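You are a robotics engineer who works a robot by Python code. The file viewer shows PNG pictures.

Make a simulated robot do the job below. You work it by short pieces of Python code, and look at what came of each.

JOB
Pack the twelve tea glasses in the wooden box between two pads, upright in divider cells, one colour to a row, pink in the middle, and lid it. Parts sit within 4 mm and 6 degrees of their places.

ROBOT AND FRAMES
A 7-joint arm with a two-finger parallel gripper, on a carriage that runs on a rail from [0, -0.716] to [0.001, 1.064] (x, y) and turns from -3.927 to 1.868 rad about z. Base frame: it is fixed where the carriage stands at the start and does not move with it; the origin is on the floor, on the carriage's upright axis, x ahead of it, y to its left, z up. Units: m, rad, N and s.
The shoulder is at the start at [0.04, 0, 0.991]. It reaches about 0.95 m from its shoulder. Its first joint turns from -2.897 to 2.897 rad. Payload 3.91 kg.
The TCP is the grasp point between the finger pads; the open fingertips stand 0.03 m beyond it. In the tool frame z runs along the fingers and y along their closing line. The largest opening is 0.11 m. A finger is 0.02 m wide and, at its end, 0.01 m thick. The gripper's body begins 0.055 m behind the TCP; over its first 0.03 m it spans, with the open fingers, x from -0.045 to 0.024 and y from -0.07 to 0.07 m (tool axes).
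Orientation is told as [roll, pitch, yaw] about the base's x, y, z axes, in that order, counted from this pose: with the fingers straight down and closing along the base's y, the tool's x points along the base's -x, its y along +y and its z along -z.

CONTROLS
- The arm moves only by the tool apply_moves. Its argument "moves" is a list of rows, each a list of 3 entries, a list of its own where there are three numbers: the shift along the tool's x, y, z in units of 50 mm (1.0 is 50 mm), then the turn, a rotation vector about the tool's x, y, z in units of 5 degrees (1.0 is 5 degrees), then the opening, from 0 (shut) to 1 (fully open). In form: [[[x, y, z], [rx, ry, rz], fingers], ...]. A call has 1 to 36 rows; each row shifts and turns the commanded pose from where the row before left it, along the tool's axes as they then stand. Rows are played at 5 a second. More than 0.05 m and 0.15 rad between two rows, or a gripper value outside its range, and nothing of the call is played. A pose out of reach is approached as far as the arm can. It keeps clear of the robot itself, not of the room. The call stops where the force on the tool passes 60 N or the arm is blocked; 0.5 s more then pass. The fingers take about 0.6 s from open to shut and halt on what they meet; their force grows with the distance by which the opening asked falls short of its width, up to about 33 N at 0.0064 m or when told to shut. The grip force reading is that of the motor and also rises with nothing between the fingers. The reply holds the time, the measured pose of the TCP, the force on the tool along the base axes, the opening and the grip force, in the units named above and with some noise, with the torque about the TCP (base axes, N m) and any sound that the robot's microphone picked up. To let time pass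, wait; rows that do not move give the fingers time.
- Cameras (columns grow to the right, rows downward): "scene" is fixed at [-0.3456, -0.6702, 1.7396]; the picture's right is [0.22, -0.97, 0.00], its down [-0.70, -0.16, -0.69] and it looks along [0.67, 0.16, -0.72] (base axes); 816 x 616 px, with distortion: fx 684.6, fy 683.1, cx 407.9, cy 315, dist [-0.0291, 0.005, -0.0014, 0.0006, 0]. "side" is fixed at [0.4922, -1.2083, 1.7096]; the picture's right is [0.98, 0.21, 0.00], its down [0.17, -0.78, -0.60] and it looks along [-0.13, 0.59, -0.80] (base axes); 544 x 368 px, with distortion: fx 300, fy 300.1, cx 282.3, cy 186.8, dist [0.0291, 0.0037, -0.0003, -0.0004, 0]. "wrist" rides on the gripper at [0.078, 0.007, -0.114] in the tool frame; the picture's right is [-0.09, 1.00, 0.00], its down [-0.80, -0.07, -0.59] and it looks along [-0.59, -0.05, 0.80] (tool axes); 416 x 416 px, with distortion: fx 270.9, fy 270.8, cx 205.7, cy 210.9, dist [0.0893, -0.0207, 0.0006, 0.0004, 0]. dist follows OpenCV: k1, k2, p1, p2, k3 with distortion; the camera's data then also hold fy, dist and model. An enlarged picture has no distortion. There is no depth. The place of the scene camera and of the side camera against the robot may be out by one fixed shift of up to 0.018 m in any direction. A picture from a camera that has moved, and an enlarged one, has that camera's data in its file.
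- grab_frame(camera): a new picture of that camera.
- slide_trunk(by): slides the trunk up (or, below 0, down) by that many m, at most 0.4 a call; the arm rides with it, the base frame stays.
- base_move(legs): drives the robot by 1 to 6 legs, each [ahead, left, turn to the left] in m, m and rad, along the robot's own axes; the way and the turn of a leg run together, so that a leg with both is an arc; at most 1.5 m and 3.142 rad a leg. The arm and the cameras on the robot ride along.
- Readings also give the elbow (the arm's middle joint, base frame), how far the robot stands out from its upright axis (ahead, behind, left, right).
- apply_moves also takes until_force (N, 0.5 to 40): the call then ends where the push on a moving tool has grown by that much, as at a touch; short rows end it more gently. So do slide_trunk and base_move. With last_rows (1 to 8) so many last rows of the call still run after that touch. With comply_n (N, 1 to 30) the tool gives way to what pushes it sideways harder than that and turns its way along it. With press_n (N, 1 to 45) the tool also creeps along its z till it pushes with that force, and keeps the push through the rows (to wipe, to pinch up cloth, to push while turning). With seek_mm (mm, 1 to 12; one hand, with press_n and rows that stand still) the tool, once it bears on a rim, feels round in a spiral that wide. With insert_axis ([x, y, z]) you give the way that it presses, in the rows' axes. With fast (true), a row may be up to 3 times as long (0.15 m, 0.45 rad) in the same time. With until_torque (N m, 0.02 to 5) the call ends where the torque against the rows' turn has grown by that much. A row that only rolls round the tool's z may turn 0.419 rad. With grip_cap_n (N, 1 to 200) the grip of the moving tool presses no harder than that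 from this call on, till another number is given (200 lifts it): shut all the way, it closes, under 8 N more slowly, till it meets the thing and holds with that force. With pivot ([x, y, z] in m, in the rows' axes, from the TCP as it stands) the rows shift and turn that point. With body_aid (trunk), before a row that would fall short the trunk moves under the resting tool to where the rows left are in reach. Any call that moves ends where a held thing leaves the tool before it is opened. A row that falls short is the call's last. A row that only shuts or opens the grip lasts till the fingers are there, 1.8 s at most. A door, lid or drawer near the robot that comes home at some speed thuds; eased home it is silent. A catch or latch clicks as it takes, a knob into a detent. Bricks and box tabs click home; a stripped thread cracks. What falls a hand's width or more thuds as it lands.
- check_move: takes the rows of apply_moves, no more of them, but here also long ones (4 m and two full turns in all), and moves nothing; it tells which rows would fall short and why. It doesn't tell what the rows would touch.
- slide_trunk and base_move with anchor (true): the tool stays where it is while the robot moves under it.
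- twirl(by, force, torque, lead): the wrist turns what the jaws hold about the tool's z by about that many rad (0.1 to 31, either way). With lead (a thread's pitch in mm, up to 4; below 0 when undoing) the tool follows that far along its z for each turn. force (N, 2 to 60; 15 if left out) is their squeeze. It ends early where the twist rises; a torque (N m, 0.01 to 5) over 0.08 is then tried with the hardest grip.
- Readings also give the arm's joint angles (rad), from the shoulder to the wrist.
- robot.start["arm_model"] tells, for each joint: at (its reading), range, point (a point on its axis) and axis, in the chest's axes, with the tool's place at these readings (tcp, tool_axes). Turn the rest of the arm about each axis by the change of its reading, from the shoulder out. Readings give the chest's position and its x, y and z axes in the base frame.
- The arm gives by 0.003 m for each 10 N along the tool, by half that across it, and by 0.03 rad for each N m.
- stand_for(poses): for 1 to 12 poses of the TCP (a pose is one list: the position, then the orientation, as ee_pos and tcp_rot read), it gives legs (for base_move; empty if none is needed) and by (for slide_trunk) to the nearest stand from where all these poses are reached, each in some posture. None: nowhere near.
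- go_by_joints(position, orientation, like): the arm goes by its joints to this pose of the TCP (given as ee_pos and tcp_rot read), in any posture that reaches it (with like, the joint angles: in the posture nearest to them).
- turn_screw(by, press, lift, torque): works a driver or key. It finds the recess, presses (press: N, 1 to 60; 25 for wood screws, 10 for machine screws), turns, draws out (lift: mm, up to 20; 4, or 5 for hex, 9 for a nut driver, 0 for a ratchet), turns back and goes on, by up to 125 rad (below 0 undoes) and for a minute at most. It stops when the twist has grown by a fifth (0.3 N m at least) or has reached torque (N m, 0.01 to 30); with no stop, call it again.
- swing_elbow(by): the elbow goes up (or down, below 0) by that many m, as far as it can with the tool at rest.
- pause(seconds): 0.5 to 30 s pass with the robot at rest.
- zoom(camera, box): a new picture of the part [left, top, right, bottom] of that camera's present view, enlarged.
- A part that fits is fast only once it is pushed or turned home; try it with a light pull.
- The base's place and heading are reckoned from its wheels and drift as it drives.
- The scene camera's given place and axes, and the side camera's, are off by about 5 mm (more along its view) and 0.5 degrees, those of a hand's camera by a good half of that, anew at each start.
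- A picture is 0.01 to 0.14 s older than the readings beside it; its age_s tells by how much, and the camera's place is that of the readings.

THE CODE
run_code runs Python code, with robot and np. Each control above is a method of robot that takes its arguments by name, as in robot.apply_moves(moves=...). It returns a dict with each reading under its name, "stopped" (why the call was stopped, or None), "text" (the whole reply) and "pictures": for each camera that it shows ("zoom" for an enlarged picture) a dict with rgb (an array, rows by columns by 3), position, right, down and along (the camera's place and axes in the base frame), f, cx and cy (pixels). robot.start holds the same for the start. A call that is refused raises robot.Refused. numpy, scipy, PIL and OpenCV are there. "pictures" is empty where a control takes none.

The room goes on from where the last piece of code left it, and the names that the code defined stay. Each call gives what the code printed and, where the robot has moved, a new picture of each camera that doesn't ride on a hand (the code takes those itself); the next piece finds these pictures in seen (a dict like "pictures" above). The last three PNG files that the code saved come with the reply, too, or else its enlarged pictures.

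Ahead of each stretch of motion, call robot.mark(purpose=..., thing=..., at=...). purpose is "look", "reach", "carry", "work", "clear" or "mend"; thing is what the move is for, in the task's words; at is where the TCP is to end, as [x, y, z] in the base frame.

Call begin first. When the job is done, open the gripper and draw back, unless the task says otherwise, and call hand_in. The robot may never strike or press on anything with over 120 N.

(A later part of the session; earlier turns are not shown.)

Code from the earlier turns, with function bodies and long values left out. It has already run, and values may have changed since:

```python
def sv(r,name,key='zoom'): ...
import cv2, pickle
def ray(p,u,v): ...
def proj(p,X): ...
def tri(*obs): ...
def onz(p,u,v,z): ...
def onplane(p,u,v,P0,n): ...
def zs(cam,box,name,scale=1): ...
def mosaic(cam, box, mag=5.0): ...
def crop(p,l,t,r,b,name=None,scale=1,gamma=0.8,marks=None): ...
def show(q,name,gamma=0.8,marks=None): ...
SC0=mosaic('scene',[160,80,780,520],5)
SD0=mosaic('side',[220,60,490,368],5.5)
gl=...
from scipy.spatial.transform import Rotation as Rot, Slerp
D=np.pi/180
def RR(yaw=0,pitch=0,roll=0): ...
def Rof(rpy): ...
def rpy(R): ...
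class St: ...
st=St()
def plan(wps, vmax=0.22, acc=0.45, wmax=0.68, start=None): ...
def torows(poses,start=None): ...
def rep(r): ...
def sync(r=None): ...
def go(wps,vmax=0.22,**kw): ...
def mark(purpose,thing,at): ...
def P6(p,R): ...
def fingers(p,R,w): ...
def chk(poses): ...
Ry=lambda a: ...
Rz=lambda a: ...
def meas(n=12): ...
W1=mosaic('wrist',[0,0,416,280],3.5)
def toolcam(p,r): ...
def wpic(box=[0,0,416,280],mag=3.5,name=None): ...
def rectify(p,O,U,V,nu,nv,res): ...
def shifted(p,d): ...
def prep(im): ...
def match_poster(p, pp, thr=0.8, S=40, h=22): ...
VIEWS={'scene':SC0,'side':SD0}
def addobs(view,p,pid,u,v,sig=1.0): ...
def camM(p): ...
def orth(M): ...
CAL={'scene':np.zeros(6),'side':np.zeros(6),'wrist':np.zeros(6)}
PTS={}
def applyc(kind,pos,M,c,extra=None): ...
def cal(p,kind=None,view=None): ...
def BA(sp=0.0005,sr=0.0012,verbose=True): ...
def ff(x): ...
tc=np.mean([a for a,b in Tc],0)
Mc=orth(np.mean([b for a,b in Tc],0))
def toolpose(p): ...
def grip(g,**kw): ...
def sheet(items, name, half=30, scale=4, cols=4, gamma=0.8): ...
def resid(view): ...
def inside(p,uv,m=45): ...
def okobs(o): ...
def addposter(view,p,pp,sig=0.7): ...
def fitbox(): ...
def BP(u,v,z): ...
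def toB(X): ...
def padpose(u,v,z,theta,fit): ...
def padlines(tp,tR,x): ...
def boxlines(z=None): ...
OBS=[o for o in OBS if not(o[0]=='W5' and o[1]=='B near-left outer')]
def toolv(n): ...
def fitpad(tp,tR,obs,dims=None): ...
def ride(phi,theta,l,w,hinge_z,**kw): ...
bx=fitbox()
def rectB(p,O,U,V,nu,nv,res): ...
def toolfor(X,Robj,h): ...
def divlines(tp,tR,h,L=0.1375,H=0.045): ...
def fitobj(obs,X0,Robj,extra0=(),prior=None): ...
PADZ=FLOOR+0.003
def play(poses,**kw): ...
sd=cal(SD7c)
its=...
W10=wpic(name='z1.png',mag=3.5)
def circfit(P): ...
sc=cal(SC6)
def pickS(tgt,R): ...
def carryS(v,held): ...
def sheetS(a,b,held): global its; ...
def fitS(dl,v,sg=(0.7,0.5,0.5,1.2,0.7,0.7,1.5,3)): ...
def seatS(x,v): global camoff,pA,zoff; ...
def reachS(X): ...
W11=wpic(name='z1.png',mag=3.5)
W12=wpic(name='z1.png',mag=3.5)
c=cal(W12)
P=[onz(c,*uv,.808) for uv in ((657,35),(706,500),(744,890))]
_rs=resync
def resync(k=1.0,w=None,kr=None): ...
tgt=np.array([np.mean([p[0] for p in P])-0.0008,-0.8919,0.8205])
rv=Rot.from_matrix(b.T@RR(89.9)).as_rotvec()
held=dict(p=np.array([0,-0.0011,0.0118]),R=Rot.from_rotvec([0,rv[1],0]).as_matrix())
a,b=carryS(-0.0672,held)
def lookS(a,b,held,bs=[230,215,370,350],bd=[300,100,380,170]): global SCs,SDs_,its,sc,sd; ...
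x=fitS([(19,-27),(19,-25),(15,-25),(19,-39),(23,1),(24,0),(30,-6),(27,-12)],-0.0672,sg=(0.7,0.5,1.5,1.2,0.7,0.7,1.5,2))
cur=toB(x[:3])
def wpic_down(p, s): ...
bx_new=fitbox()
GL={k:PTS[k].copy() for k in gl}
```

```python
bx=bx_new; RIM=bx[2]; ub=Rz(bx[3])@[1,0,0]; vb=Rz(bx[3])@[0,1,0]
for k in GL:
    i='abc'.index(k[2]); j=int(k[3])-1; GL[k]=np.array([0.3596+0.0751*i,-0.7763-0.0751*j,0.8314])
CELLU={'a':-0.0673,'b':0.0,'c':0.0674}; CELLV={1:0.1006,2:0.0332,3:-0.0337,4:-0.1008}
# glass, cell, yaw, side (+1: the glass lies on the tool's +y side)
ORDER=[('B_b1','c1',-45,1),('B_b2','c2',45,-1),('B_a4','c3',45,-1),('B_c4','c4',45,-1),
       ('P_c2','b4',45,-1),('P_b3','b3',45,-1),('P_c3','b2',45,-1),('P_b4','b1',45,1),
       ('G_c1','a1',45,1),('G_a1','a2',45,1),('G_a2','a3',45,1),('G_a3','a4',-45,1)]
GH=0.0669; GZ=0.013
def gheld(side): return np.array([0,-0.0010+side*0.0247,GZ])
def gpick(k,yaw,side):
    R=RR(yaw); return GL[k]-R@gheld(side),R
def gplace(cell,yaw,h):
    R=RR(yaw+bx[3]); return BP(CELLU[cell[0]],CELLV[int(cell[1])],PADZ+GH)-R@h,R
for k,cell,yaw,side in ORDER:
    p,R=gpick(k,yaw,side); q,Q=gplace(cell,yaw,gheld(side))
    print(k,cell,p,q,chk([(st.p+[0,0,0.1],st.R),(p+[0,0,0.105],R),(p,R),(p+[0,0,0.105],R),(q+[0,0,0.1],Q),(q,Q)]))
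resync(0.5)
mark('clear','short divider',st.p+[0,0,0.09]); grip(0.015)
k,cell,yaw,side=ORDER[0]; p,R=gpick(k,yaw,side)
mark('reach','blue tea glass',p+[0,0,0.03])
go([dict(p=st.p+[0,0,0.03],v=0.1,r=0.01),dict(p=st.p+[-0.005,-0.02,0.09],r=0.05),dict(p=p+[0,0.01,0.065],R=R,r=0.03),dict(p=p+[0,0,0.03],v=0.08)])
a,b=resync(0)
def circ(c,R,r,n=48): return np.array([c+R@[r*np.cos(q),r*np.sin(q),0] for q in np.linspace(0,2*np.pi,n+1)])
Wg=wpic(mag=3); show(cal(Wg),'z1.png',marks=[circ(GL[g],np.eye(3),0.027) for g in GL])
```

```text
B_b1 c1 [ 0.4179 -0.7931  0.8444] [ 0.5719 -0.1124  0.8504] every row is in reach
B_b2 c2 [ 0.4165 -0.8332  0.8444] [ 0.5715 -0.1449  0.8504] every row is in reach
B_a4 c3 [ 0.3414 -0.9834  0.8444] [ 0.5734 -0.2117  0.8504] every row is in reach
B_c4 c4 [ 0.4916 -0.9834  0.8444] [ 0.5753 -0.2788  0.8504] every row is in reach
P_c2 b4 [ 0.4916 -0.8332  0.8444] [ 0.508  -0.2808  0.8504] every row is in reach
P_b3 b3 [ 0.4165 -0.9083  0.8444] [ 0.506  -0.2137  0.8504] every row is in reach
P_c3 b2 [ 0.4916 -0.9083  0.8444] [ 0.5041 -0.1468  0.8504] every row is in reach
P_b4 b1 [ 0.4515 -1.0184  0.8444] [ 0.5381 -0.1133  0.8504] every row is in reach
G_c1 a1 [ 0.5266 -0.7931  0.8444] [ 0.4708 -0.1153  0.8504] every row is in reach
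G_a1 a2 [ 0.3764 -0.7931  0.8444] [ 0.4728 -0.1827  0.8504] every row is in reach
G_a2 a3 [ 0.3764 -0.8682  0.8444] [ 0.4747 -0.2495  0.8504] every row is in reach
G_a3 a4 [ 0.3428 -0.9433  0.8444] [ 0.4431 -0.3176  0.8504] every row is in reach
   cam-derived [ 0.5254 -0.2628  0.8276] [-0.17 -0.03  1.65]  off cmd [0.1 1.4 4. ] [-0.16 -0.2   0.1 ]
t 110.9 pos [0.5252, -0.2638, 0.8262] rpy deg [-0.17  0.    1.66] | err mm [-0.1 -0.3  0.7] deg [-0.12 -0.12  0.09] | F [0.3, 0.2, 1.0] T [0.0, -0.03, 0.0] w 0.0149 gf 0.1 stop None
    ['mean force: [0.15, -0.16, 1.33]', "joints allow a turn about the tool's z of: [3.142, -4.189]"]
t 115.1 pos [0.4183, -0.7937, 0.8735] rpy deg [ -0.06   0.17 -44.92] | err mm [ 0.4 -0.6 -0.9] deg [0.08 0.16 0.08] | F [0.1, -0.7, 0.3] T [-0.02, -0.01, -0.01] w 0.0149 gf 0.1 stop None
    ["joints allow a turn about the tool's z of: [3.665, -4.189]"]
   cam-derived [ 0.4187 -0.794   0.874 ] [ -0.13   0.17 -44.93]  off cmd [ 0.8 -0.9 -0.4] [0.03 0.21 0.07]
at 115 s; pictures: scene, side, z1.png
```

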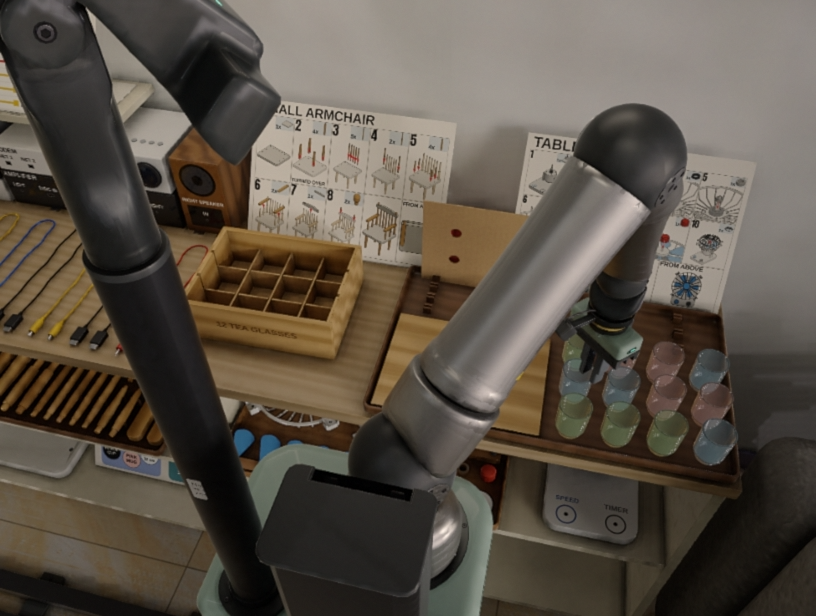

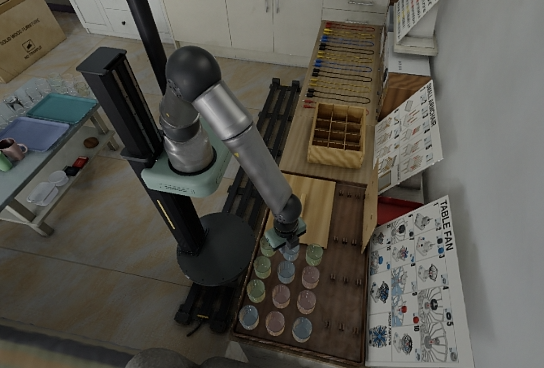

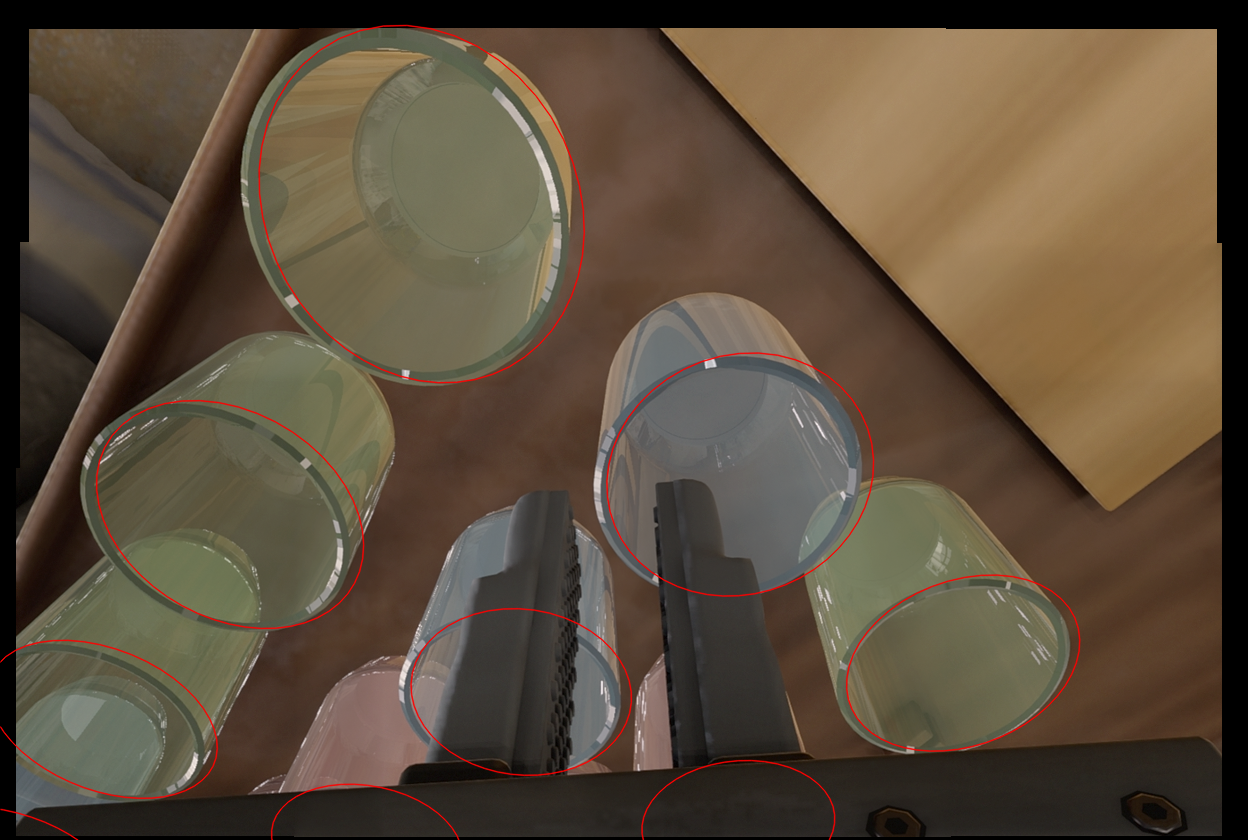

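```python
from scipy.ndimage import map_coordinates
from scipy.optimize import minimize
def rimscore_fn(p,sig=1.2):
    im=cv2.GaussianBlur(np.log(p['rgb'].astype(np.float32)+12),(0,0),sig)
    ang=np.linspace(0,2*np.pi,90,endpoint=False); U=np.stack([np.cos(ang),np.sin(ang),0*ang],1)
    def f(c,R=np.eye(3),d=0.00035):
        u=U@R.T; rr=np.array([0.027+d,0.027-d,0.0246+d,0.0246-d])
        uv=proj(p,(c+rr[:,None,None]*u[None]).reshape(-1,3))
        v=np.stack([map_coordinates(im[...,k],[uv[:,1],uv[:,0]],order=1,mode='nearest') for k in range(3)],1).reshape(4,-1,3)
        e1=np.linalg.norm(v[0]-v[1],axis=1); e2=np.linalg.norm(v[2]-v[3],axis=1)
        return np.mean(np.sqrt(np.minimum(e1,0.3)*np.minimum(e2,0.3)))
    return f
def fitrim(p,c0,R=np.eye(3),rng=0.005,freez=False,f=None):
    f=f or rimscore_fn(p); g=np.arange(-rng,rng+1e-9,0.0005)
    best=max(((f(c0+R@[i,j,0],R,0.0006),i,j) for i in g for j in g))
    c=c0+R@[best[1],best[2],0]
    if freez:
        s=minimize(lambda x:-f(c+R@x*1e-3,R),[0,0,0],method='Nelder-Mead',options=dict(initial_simplex=[[0,0,0],[.5,0,0],[0,.5,0],[0,0,1]],xatol=.02,fatol=1e-5)); c=c+R@s.x*1e-3
    else:
        s=minimize(lambda x:-f(c+R@[x[0],x[1],0]*1e-3,R),[0,0],method='Nelder-Mead',options=dict(initial_simplex=[[0,0],[.4,0],[0,.4]],xatol=.02,fatol=1e-5)); c=c+R@[s.x[0],s.x[1],0]*1e-3
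    return c,-s.fun
def addrims(name,w,keys,verbose=True):
    VIEWS[name]=w; c=cal(w); f=rimscore_fn(c); ms=[]
    for g in keys:
        X,sc_=fitrim(c,GL[g],f=f,freez=True); ms.append(circ(X,np.eye(3),0.027))
        if verbose: print(name,g,np.round((X-GL[g])*1e3,1),round(sc_,3))
        addobs(name,w,g,*proj(c,X)[0],1.5)
    return ms
ms=addrims('Wg1',Wg,['G_a1','G_a2','B_b1','G_c1','B_b2']); show(cal(Wg),'z1.png',marks=ms)
ms=addrims('W10',W10,['P_c3','P_c2'])
OBS=[o for o in OBS if not(o[0] in ('W1','scene','side') and o[1] in gl)]
for vn,p_ in (('scene',SC0),('side',SD0)):
    c=cal(p_); f=rimscore_fn(c,0.7)
    for g in GL:
        X,s_=fitrim(c,GL[g],f=f,rng=0.0015); addobs(vn,p_,g,*proj(c,X)[0],0.7); print(vn,g,np.round((X-GL[g])*1e3,1),round(s_,2),end=' | ')
print(); ms=addrims('W1',W1,['G_a1','B_b1','G_c1','G_a2','B_b2','P_c2','P_b3','P_c3'])
CAL_old={k:v.copy() for k,v in CAL.items()}
BA(sp=0.0009,sr=0.0013)
print(fitbox())
for k in gl: print(k,np.round((PTS[k]-GL[k])*1e3,1),end=' ')
```

```text
Wg1 G_a1 [-1.8 -2.   0.3] 0.272
Wg1 G_a2 [-2.1 -2.4  0.2] 0.236
Wg1 B_b1 [-1.6 -2.   0.6] 0.229
Wg1 G_c1 [-0.8 -2.3  0. ] 0.221
Wg1 B_b2 [-1.6 -2.4  0.5] 0.177
W10 P_c3 [-1.3  2.   0.6] 0.252
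W10 P_c2 [-0.7  1.8  1.2] 0.243
scene G_a1 [0.1 0.4 0. ] 0.24 | scene B_b1 [0.1 0.3 0. ] 0.23 | scene G_c1 [0.5 0.3 0. ] 0.22 | scene G_a2 [0.1 0.5 0. ] 0.24 | scene B_b2 [0.1 0.3 0. ] 0.24 | scene P_c2 [0.5 0.3 0. ] 0.23 | scene G_a3 [0.1 0.5 0. ] 0.24 | scene P_b3 [0.1 0.5 0. ] 0.22 | scene P_c3 [0.4 0.4 0. ] 0.22 | scene B_a4 [-0.   0.5  0. ] 0.25 | scene P_b4 [0.  0.5 0. ] 0.24 | scene B_c4 [0.3 0.5 0. ] 0.23 | side G_a1 [0.2 0.3 0. ] 0.25 | side B_b1 [-0.1  0.3  0. ] 0.25 | side G_c1 [-0.1  0.4  0. ] 0.22 | side G_a2 [0.  0.2 0. ] 0.23 | side B_b2 [-0.2  0.3  0. ] 0.25 | side P_c2 [-0.3  0.5  0. ] 0.22 | side G_a3 [-0.2  0.5  0. ] 0.26 | side P_b3 [-0.3  0.5  0. ] 0.24 | side P_c3 [-0.2  0.6  0. ] 0.25 | side B_a4 [-0.2  0.5  0. ] 0.27 | side P_b4 [-0.2  0.6  0. ] 0.26 | side B_c4 [-0.2  0.6  0. ] 0.26 | 
W1 G_a1 [ 0.5  0.7 -0.8] 0.222
W1 B_b1 [ 1.   0.8 -1.6] 0.216
W1 G_c1 [ 0.7  0.5 -0.4] 0.155
W1 G_a2 [ 0.5  0.4 -1.1] 0.241
W1 B_b2 [ 0.9  0.4 -1.5] 0.231
W1 P_c2 [ 1.   0.4 -1.2] 0.165
W1 P_b3 [ 0.8  0.1 -1.6] 0.247
W1 P_c3 [ 1.2  0.1 -1.9] 0.173
scene [ 5.1 13.7 -7.5] [-0.37  0.16  0.21] +- [1.9 1.4 2.4] [0.06 0.11 0.08]
side [ 1.5 11.7 -5.4] [ 0.19 -0.08  0.03] +- [2.  1.3 1.8] [0.06 0.12 0.08]
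wrist [ 1.  -2.5  2.9] [-0.16  0.07 -0.07] +- [0.7 1.  1.1] [0.08 0.1  0.09]
W1 [-0.  -0.5  0.2] [-0.02 -0.01 -0.01] +- [0.6 0.6 0.6] [0.06 0.06 0.05]
W2 [-0.5 -0.5 -0.3] [-0.03  0.02  0.01] +- [0.6 0.6 0.6] [0.07 0.07 0.07]
W3 [ 0.3 -0.  -0. ] [-0.   -0.01 -0.01] +- [0.6 0.6 0.7] [0.07 0.07 0.07]
W4 [-0.  -0.  -0.6] [-0.02  0.03  0.01] +- [0.6 0.6 0.6] [0.05 0.06 0.05]
W5 [0.5 0.3 0.5] [ 0.07 -0.03 -0.03] +- [0.6 0.6 0.6] [0.05 0.06 0.06]
W6 [-0.3  0.5  0.4] [-0.04 -0.02  0.05] +- [0.7 0.6 0.7] [0.06 0.06 0.06]
W10 [ 0.2 -0.9 -0.8] [-0.03  0.02 -0.03] +- [0.5 0.5 0.5] [0.07 0.07 0.06]
W11 [-0.4  0.2  0.3] [0.02 0.   0.  ] +- [0.5 0.5 0.5] [0.07 0.07 0.06]
W12 [-0.3  0.7  0.7] [ 0.02 -0.01  0.02] +- [0.5 0.5 0.5] [0.07 0.07 0.06]
Wg1 [ 0.4  0.2 -0.4] [ 0.01 -0.01  0.01] +- [0.8 0.9 0.6] [0.07 0.07 0.07]
scene 254 median err 0.09; side 263 median err 0.11; W1 30 median err 0.15; W2 5 median err 0.08; W3 4 median err 0.12; W4 64 median err 0.1; W5 50 median err 0.1; W6 36 median err 0.09; W10 4 median err 0.18; W11 9 median err 0.15; W12 13 median err 0.12; Wg1 5 median err 0.21; [('W1', 'lid far-right', 4.6)]
[ 0.5229 -0.1986  0.8516  1.6698  0.1099  0.1429  0.1005  0.1335] [-0.   0.3  0.2  0.4 -0.1 -0.2  0.1  0.2  0.2  0.1 -0.4  0.5 -0.2  0.8 -1.  -0.1 -0.3 -0.3 -0.3 -0.5  0.5]
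[ 0.5229 -0.1986  0.8516  1.6698  0.1099  0.1429  0.1005  0.1335]
G_a1 [-1.  -0.3  0.4] B_b1 [-1.1 -0.3  0.5] G_c1 [-1.2 -0.4  0.8] G_a2 [-1.1 -0.2  0.6] B_b2 [-1.3 -0.3  0.7] P_c2 [-1.3 -0.3  0.9] G_a3 [-1.3 -0.1  0.8] P_b3 [-1.4 -0.1  0.8] P_c3 [-1.5 -0.1  1.1] B_a4 [-1.3  0.   0.8] P_b4 [-1.5  0.   0.8] B_c4 [-1.4  0.1  0.9]
at 115 s; pictures: z1.png
```

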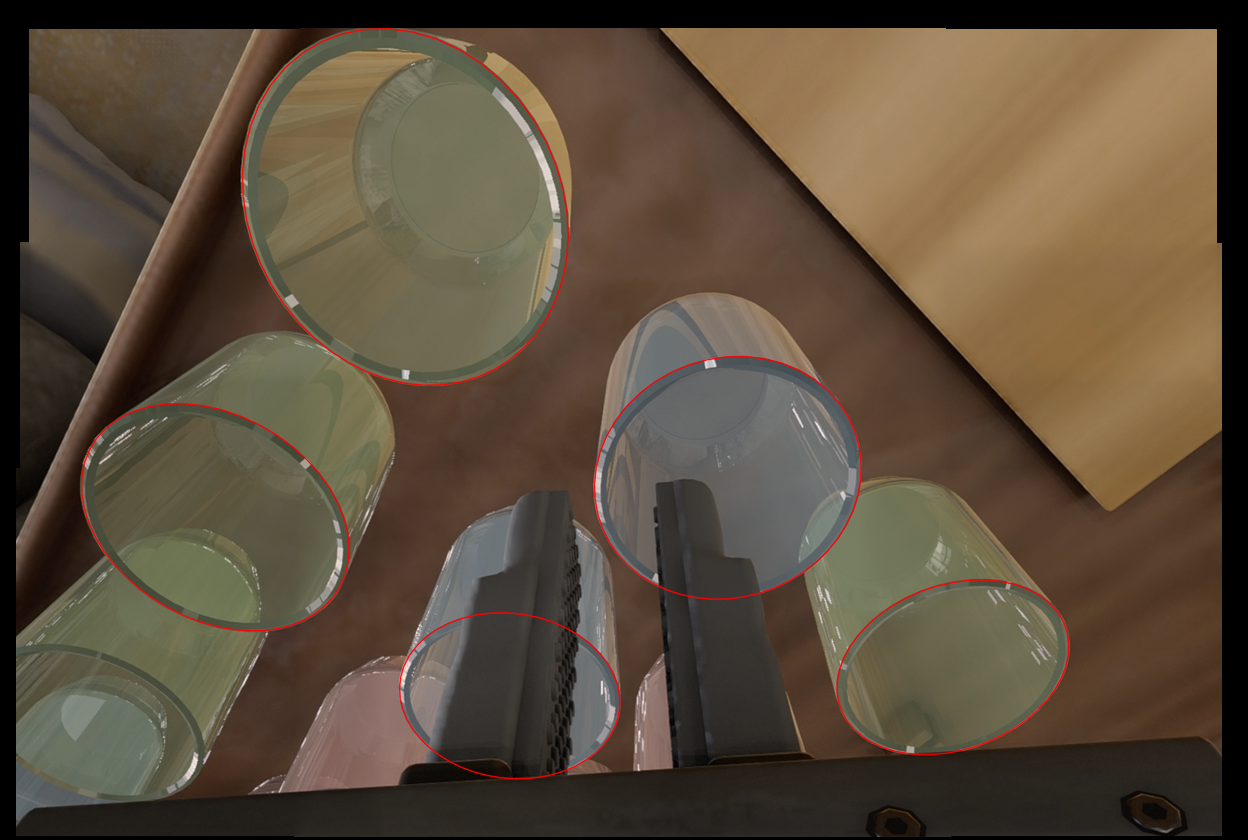

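```python
bx=fitbox(); RIM=bx[2]; FLOOR=RIM-0.0845; PADZ=FLOOR+0.003; ub=Rz(bx[3])@[1,0,0]; vb=Rz(bx[3])@[0,1,0]
GL={k:PTS[k].copy() for k in gl}
for k in GL: GL[k][2]=0.8320
pos,M=applyc('wrist',tc,Mc,CAL['wrist']); print('finger corner',pos+M@np.array([-0.0011,-0.0273,0.1514]))
def gheld(side): return np.array([0,0.0002+side*0.0247,GZ])
GH=0.0672
tp,tR=toolv('Wg1'); print(tp,st.p); st.p=st.p+0.8*(tp-st.p)
k,cell,yaw,side=ORDER[0]; p,R=gpick(k,yaw,side)
mark('reach','blue tea glass',p)
go([dict(p=p+[0,0,0.016],R=R,r=0.006),dict(p=p,v=0.06)])
grip(0,grip_cap_n=20)
a,b=resync(0)
def inhand(side,name='z1.png',box=None):
    box=box or ([190,110,350,260] if side>0 else [60,110,220,260])
    z=robot.zoom(camera='wrist',box=box)['pictures']['zoom']; z=dict(z); z['cam']='wrist'
    c=cal(z); a,b=toolpose(z); f=rimscore_fn(c,1.0)
    X,s_=fitrim(c,a+b@gheld(side),b,freez=True,f=f); h=b.T@(X-a)
    if name:
        q=crop(c,0,0,416,416,None,2); show(q,name,marks=[circ(X,b,0.027)])
    print('   glass in hand',np.round(h*1e3,1),'score',round(s_,2)); return h,s_
h,s_=inhand(side)
```

```text
[ 0.5229 -0.1986  0.8516  1.6698  0.1099  0.1429  0.1005  0.1335] [-0.   0.3  0.2  0.4 -0.1 -0.2  0.1  0.2  0.2  0.1 -0.4  0.5 -0.2  0.8 -1.  -0.1 -0.3 -0.3 -0.3 -0.5  0.5]
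finger corner [ 0.0105 -0.0002  0.0294]
[ 0.4192 -0.7938  0.8736] [ 0.4179 -0.7931  0.8744]
t 116.2 pos [0.4154, -0.7955, 0.846] rpy deg [ -0.06   0.17 -44.92] | err mm [-0.6 -1.2  1. ] deg [0.08 0.16 0.08] | F [1.1, 0.1, -0.1] T [-0.01, -0.01, 0.02] w 0.0149 gf 0.0 stop None
    ["joints allow a turn about the tool's z of: [3.665, -4.189]"]
t 117.4 pos [0.4147, -0.7941, 0.8467] rpy deg [  0.46   0.23 -44.86] | err mm [-1.3  0.2  1.7] deg [ 0.49 -0.16  0.14] | F [0.8, 0.7, 3.2] T [0.2, -0.18, 0.04] w 0.0046 gf 19.9 stop None
    ['mean force: [0.29, 0.93, 1.76]', "joints allow a turn about the tool's z of: [3.665, -4.189]"]
   cam-derived [ 0.4166 -0.793   0.8464] [  0.37   0.26 -44.97]  off cmd [0.7 1.2 1.4] [ 0.45 -0.07  0.03]
   glass in hand [ 0.5 22.9 14. ] score 0.2
at 117 s; pictures: scene, side, z1.png
```

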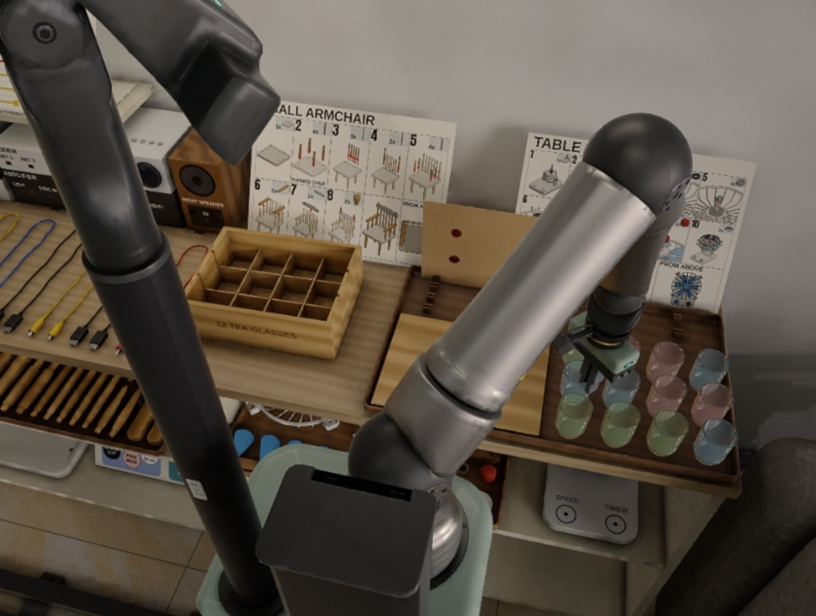

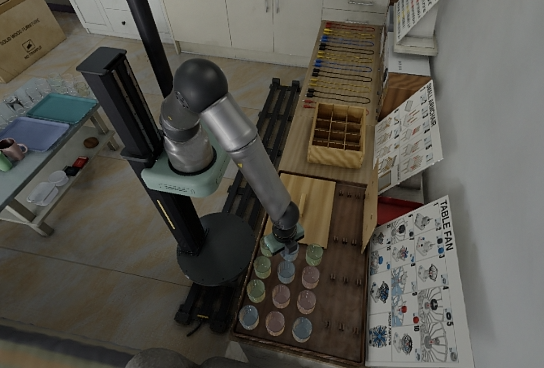

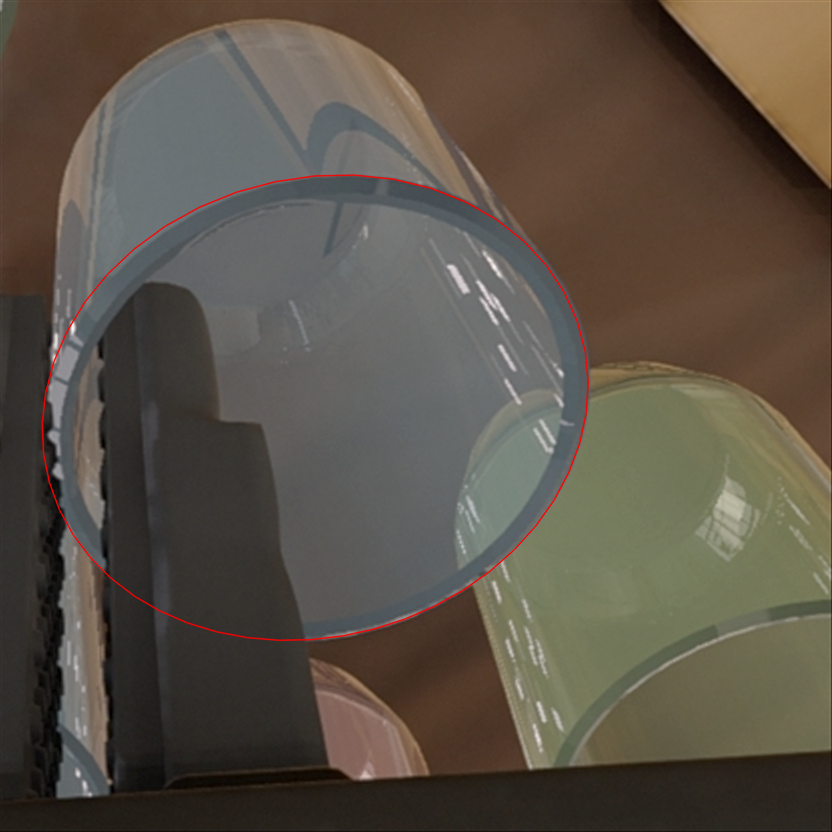

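```python
q,Q=gplace(cell,yaw,h)
mark('carry','blue tea glass',q+[0,0,0.09])
p=st.p.copy()
go([dict(p=p+[0,0,0.03],v=0.08,r=0.005),dict(p=p+[0,0,0.11],r=0.035),dict(p=q+[0,0,0.105],R=Q,r=0.015),dict(p=q+[0,0,0.09],v=0.06)])
a,b=resync(0)
def inhand(side,name='z1.png',box=None,h0=None,rv0=(0,0)):
    box=box or ([190,100,350,260] if side>0 else [60,100,220,260])
    z=mosaic('wrist',box,4.5)
    c=cal(z); a,b=toolpose(z); f=rimscore_fn(c,1.3)
    best=None
    for tx in (-4,0,4):
        Rg=b@Rot.from_rotvec([(tx+rv0[0])*D,rv0[1]*D,0]).as_matrix()
        X,s_=fitrim(c,a+b@(gheld(side) if h0 is None else h0),Rg,freez=True,f=f,rng=0.004)
        g=lambda x:-f(X+b@x[:3]*1e-3,b@Rot.from_rotvec([x[3]*D,x[4]*D,0]).as_matrix())
        x0=np.array([0,0,0,tx+rv0[0],rv0[1]],float)
        s=minimize(g,x0,method='Nelder-Mead',options=dict(initial_simplex=np.vstack([x0,x0+np.diag([.4,.4,.7,1.5,1.5])]),xatol=.01,fatol=1e-6,maxfev=900))
        if best is None or s.fun<best[0]: best=(s.fun,X+b@s.x[:3]*1e-3,s.x[3:])
    X=best[1]; Rh=Rot.from_rotvec([best[2][0]*D,best[2][1]*D,0]).as_matrix(); h=b.T@(X-a)
    if name: show(c,name,marks=[circ(X,b@Rh,0.027),circ(X+b@Rh@[0,0,0.060],b@Rh,0.026)])
    print('   glass in hand',np.round(h*1e3,1),'tilt',np.round(best[2],2),'score',round(-best[0],2)); return dict(p=h,R=Rh,s=-best[0],tilt=best[2])
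hg=inhand(side)
X=a+b@hg['p']; Rg=b@hg['R']; ms=[circ(X,Rg,0.027),circ(X+Rg@[0,0,0.060],Rg,0.026)]
print('rim',toB(X),'foot',toB(X+Rg@[0,0,GH]))
k1=zs('scene',[190,175,280,265],'z2.png'); show(cal(k1,'scene'),'z2.png',marks=ms)
k2=zs('side',[330,75,385,125],'z3.png',2); show(cal(k2,'side'),'z3.png',marks=ms)
```

```text
t 122.5 pos [0.5705, -0.1125, 0.9428] rpy deg [ -0.06  -0.17 -43.66] | err mm [-1.5  0.6  1.5] deg [-0.16 -0.09 -0.33] | F [-0.1, -0.6, -1.1] T [-0.01, 0.0, -0.03] w 0.0046 gf 19.8 stop None
    ["joints allow a turn about the tool's z of: [1.571, -4.887]"]
   cam-derived [ 0.5719 -0.1131  0.9429] [ -0.11  -0.08 -43.45]  off cmd [-0.1  0.   1.6] [-0.14  0.02 -0.12]
   glass in hand [ 0.1 23.5 14.5] tilt [2.82 0.  ] score 0.24
rim [0.0681 0.1007 0.9284] foot [0.0657 0.0982 0.8612]
at 122 s; pictures: scene, side, z1.png, z2.png, z3.png
```

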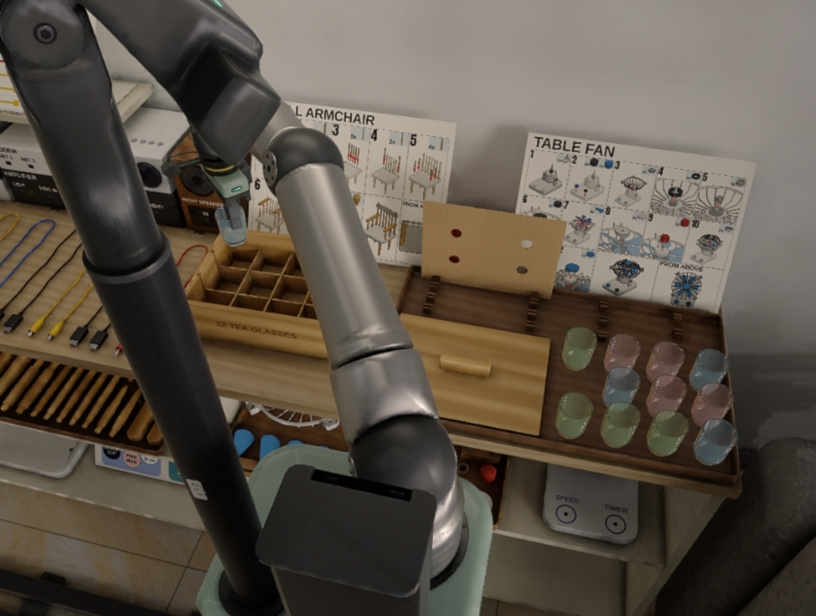

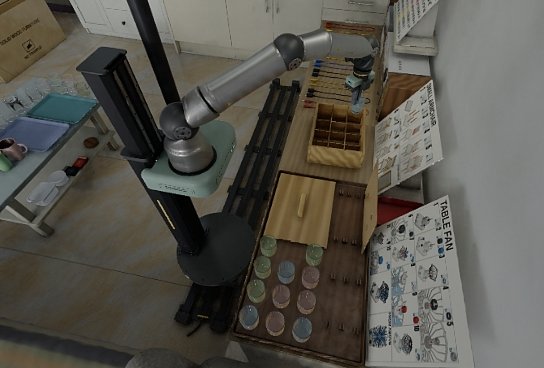

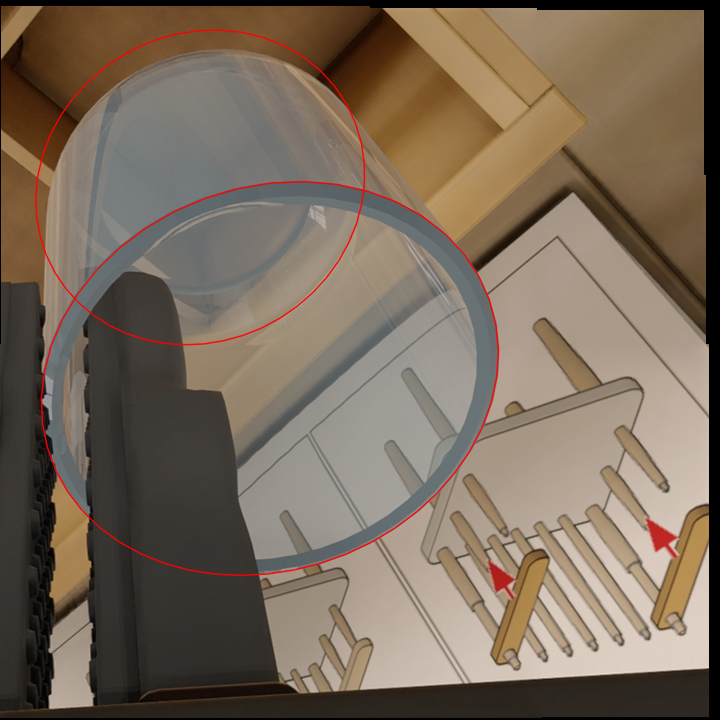

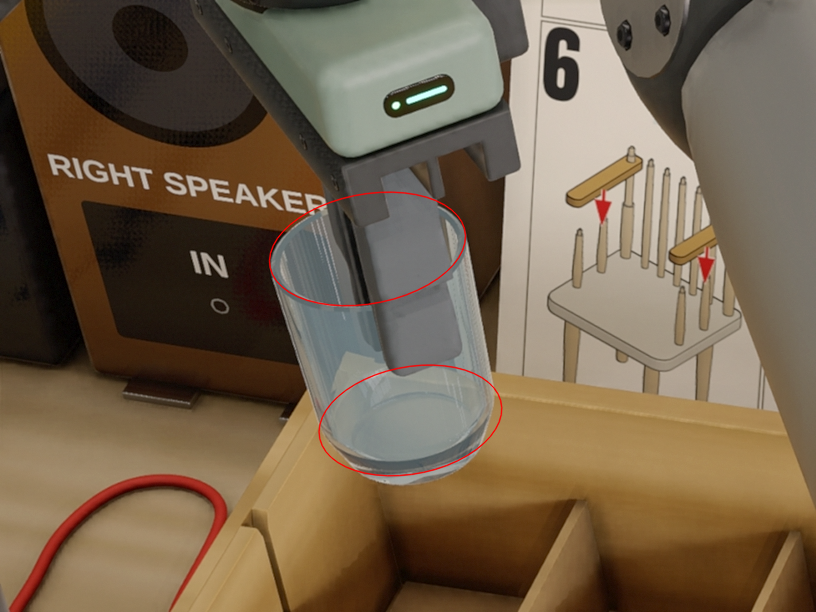

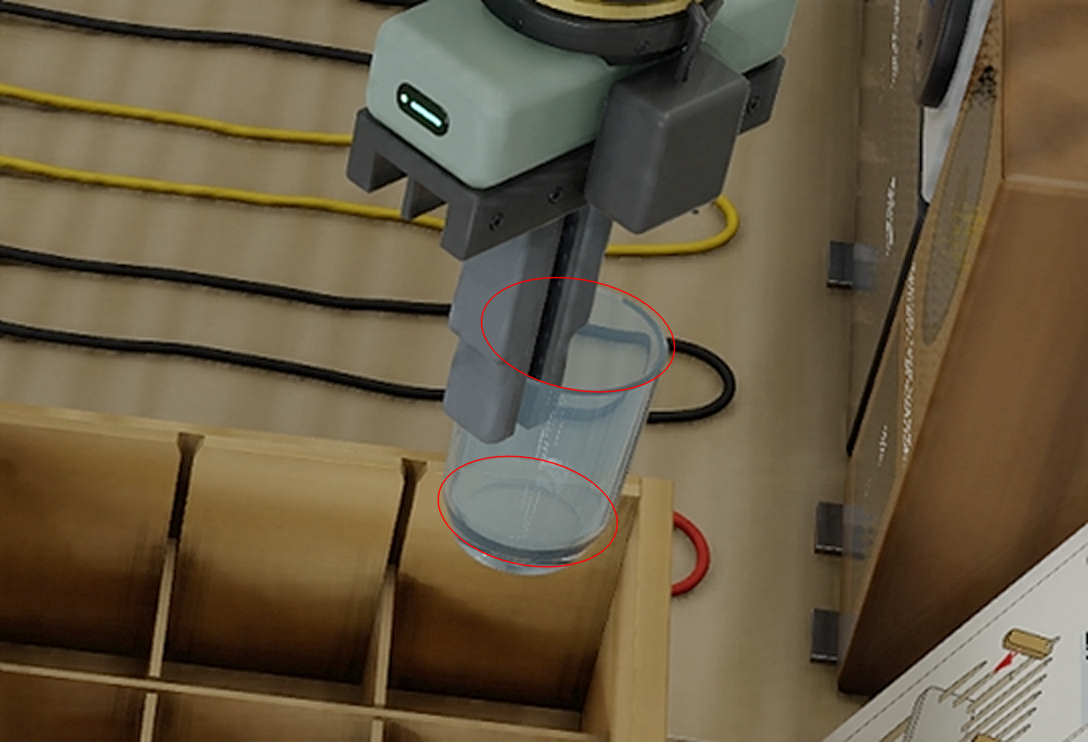

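```python
def cellpose(cell,yaw,hg,dz=0): return toolfor(BP(CELLU[cell[0]],CELLV[int(cell[1])],PADZ+GH+dz),RR(yaw+bx[3]),hg)
resync(0.5,kr=0.15)
w=cellpose(cell,yaw,hg); mark('carry','blue tea glass',w['p'])
go([dict(p=w['p']+[0,0,0.07],R=w['R'],r=0.01,v=0.08),dict(p=w['p']+[0,0,0.006],v=0.1)])
a,b=resync(0); X=a+b@hg['p']; print('rim',toB(X),'foot',toB(X+b@hg['R']@[0,0,GH]))
r=go([dict(p=st.p+[0,0,-0.010],v=0.015)],until_force=2.5)
a,b=resync(0); X=a+b@hg['p']; print('rim',toB(X),'foot',toB(X+b@hg['R']@[0,0,GH]))
k1=zs('scene',[190,205,280,295],'z2.png'); k2=zs('side',[330,85,385,135],'z3.png',2)
```

```text
cam-derived [ 0.5719 -0.1131  0.9429] [ -0.11  -0.08 -43.45]  off cmd [-0.1  0.   1.6] [-0.14  0.02 -0.12]
t 124.0 pos [0.5696, -0.1144, 0.8577] rpy deg [  2.64   0.11 -43.32] | err mm [-1.2 -0.7  1.1] deg [-0.05  0.21  0.01] | F [0.4, -0.3, -1.2] T [0.01, -0.02, 0.0] w 0.0046 gf 19.9 stop None
    ["joints allow a turn about the tool's z of: [1.745, -4.887]"]
   cam-derived [ 0.5714 -0.1132  0.8561] [  2.65   0.12 -43.49]  off cmd [ 0.6  0.5 -0.5] [-0.04  0.21 -0.16]
rim [0.068  0.101  0.8427] foot [0.0678 0.101  0.7755]
t 125.2 pos [0.5699, -0.1141, 0.851] rpy deg [  2.64   0.   -43.32] | err mm [-0.9 -0.4  0. ] deg [-0.13  0.13  0.01] | F [0.6, 0.4, 0.2] T [-0.01, -0.01, 0.02] w 0.0046 gf 19.1 stop stopped in row 4: the force on the tool changed by as much as was asked; the commanded pose now lies on the row's line, as far along as the tool got
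    ["joints allow a turn about the tool's z of: [1.745, -4.887]", "stopped in row 4: the force on the tool changed by as much as was asked; the commanded pose now lies on the row's line, as far along as the tool got"]
   cam-derived [ 0.5715 -0.1126  0.8507] [  2.69   0.07 -43.43]  off cmd [ 0.7  1.2 -0.3] [-0.04  0.14 -0.1 ]
rim [0.0681 0.1017 0.8373] foot [0.068  0.1017 0.7701]
at 125 s; pictures: scene, side, z2.png, z3.png
```

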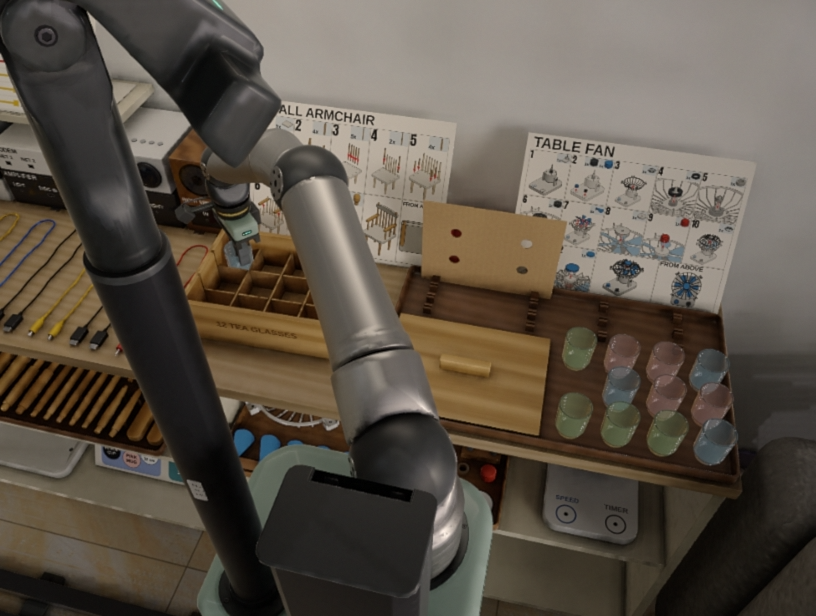

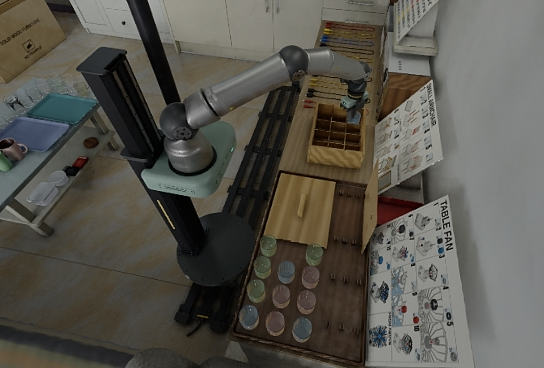

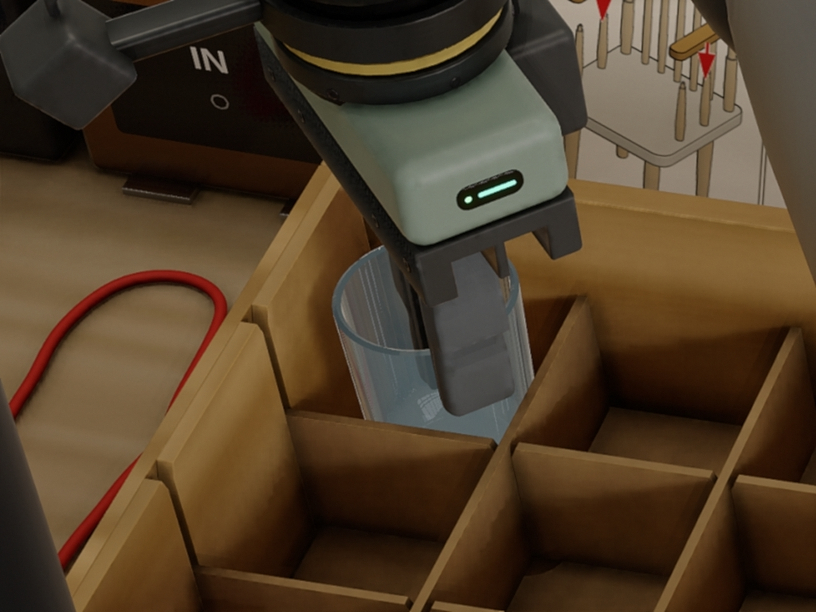

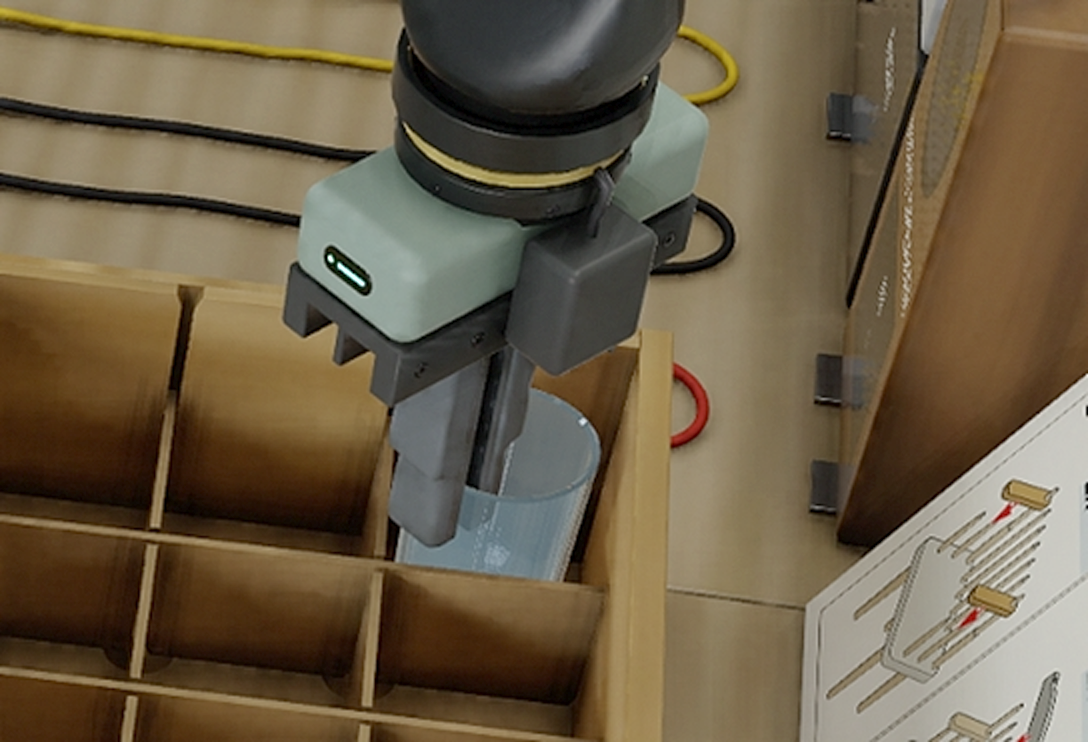

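```python
COL={'B':'blue tea glass','P':'pink tea glass','G':'green tea glass'}
def gnom(side): return dict(p=np.array([0.0001,0.0002+side*0.0233,0.0145]),R=Rot.from_rotvec([side*2.8*D,0,0]).as_matrix())
def reachG(i):
    k,cell,yaw,side=ORDER[i]; w=toolfor(GL[k],RR(yaw),gnom(side))
    resync(0.3,kr=0.1)
    mark('clear','tea glass',st.p+[0,0,0.06]); grip(0.016)
    mark('reach',COL[k[0]],w['p']); p=st.p.copy()
    r=go([dict(p=p+[0,0,0.024],v=0.08,r=0.006),dict(p=p+[0,-0.005,0.065],r=0.03),dict(p=w['p']+[0,0.005,0.06],R=w['R'],r=0.025),dict(p=w['p']+[0,0,0.025],r=0.005,v=0.12),dict(p=w['p'],v=0.06)])
    if r['stopped']: return None
    a,b=resync(0)
    r=grip(0)
    return inhand(side,h0=gnom(side)['p'],rv0=(side*2.8,0))
def checkbox(cells,name='z2.png'):
    S=cal(mosaic('scene',[185,220,370,335],5.5)); f=rimscore_fn(S,0.7); ms=[]
    for cell in cells:
        X0=BP(CELLU[cell[0]],CELLV[int(cell[1])],PADZ+GH); X,s_=fitrim(S,X0,f=f,rng=0.005); ms.append(circ(X,np.eye(3),0.027))
        print('   ',cell,'off (u,v) mm',np.round((toB(X)-toB(X0))[:2]*1e3,1),'score',round(s_,2))
    show(S,name,marks=ms+boxlines())
hg=reachG(1)
checkbox(['c1'])
```

```text
cam-derived [ 0.5715 -0.1126  0.8507] [  2.69   0.07 -43.43]  off cmd [ 0.7  1.2 -0.3] [-0.04  0.14 -0.1 ]
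t 125.8 pos [0.5699, -0.1141, 0.851] rpy deg [  2.64   0.   -43.32] | err mm [-1.1 -0.7  0.1] deg [-0.13  0.11  0.02] | F [-0.3, 0.8, 0.2] T [0.01, 0.02, -0.02] w 0.0159 gf 0.0 stop None
    ['mean force: [0.06, -0.11, -0.02]', "joints allow a turn about the tool's z of: [1.745, -4.887]"]
t 131.2 pos [0.4155, -0.8352, 0.8449] rpy deg [-2.75 -0.06 44.81] | err mm [-1.2 -0.4 -0.5] deg [ 0.08 -0.01 -0.19] | F [0.3, 0.2, 0.4] T [0.0, -0.04, -0.01] w 0.0159 gf 0.0 stop None
    ["joints allow a turn about the tool's z of: [5.411, -2.618]"]
   cam-derived [ 0.4161 -0.8342  0.8443] [-2.84 -0.04 44.98]  off cmd [-0.6  0.6 -1.1] [-0.   -0.06 -0.02]
t 132.4 pos [0.4154, -0.8351, 0.8448] rpy deg [-2.75  0.06 44.81] | err mm [-1.3 -0.3 -0.6] deg [-0.01  0.08 -0.19] | F [0.8, -0.2, 0.3] T [0.06, 0.01, 0.05] w 0.0049 gf 20.7 stop None
    ['mean force: [-0.2, 0.14, 0.24]', "joints allow a turn about the tool's z of: [5.411, -2.618]"]
   glass in hand [  0.4 -24.1  13.5] tilt [-2.77  0.14] score 0.24
    c1 off (u,v) mm [0.5 0.2] score 0.2
at 132 s; pictures: scene, side, z1.png, z2.png
```

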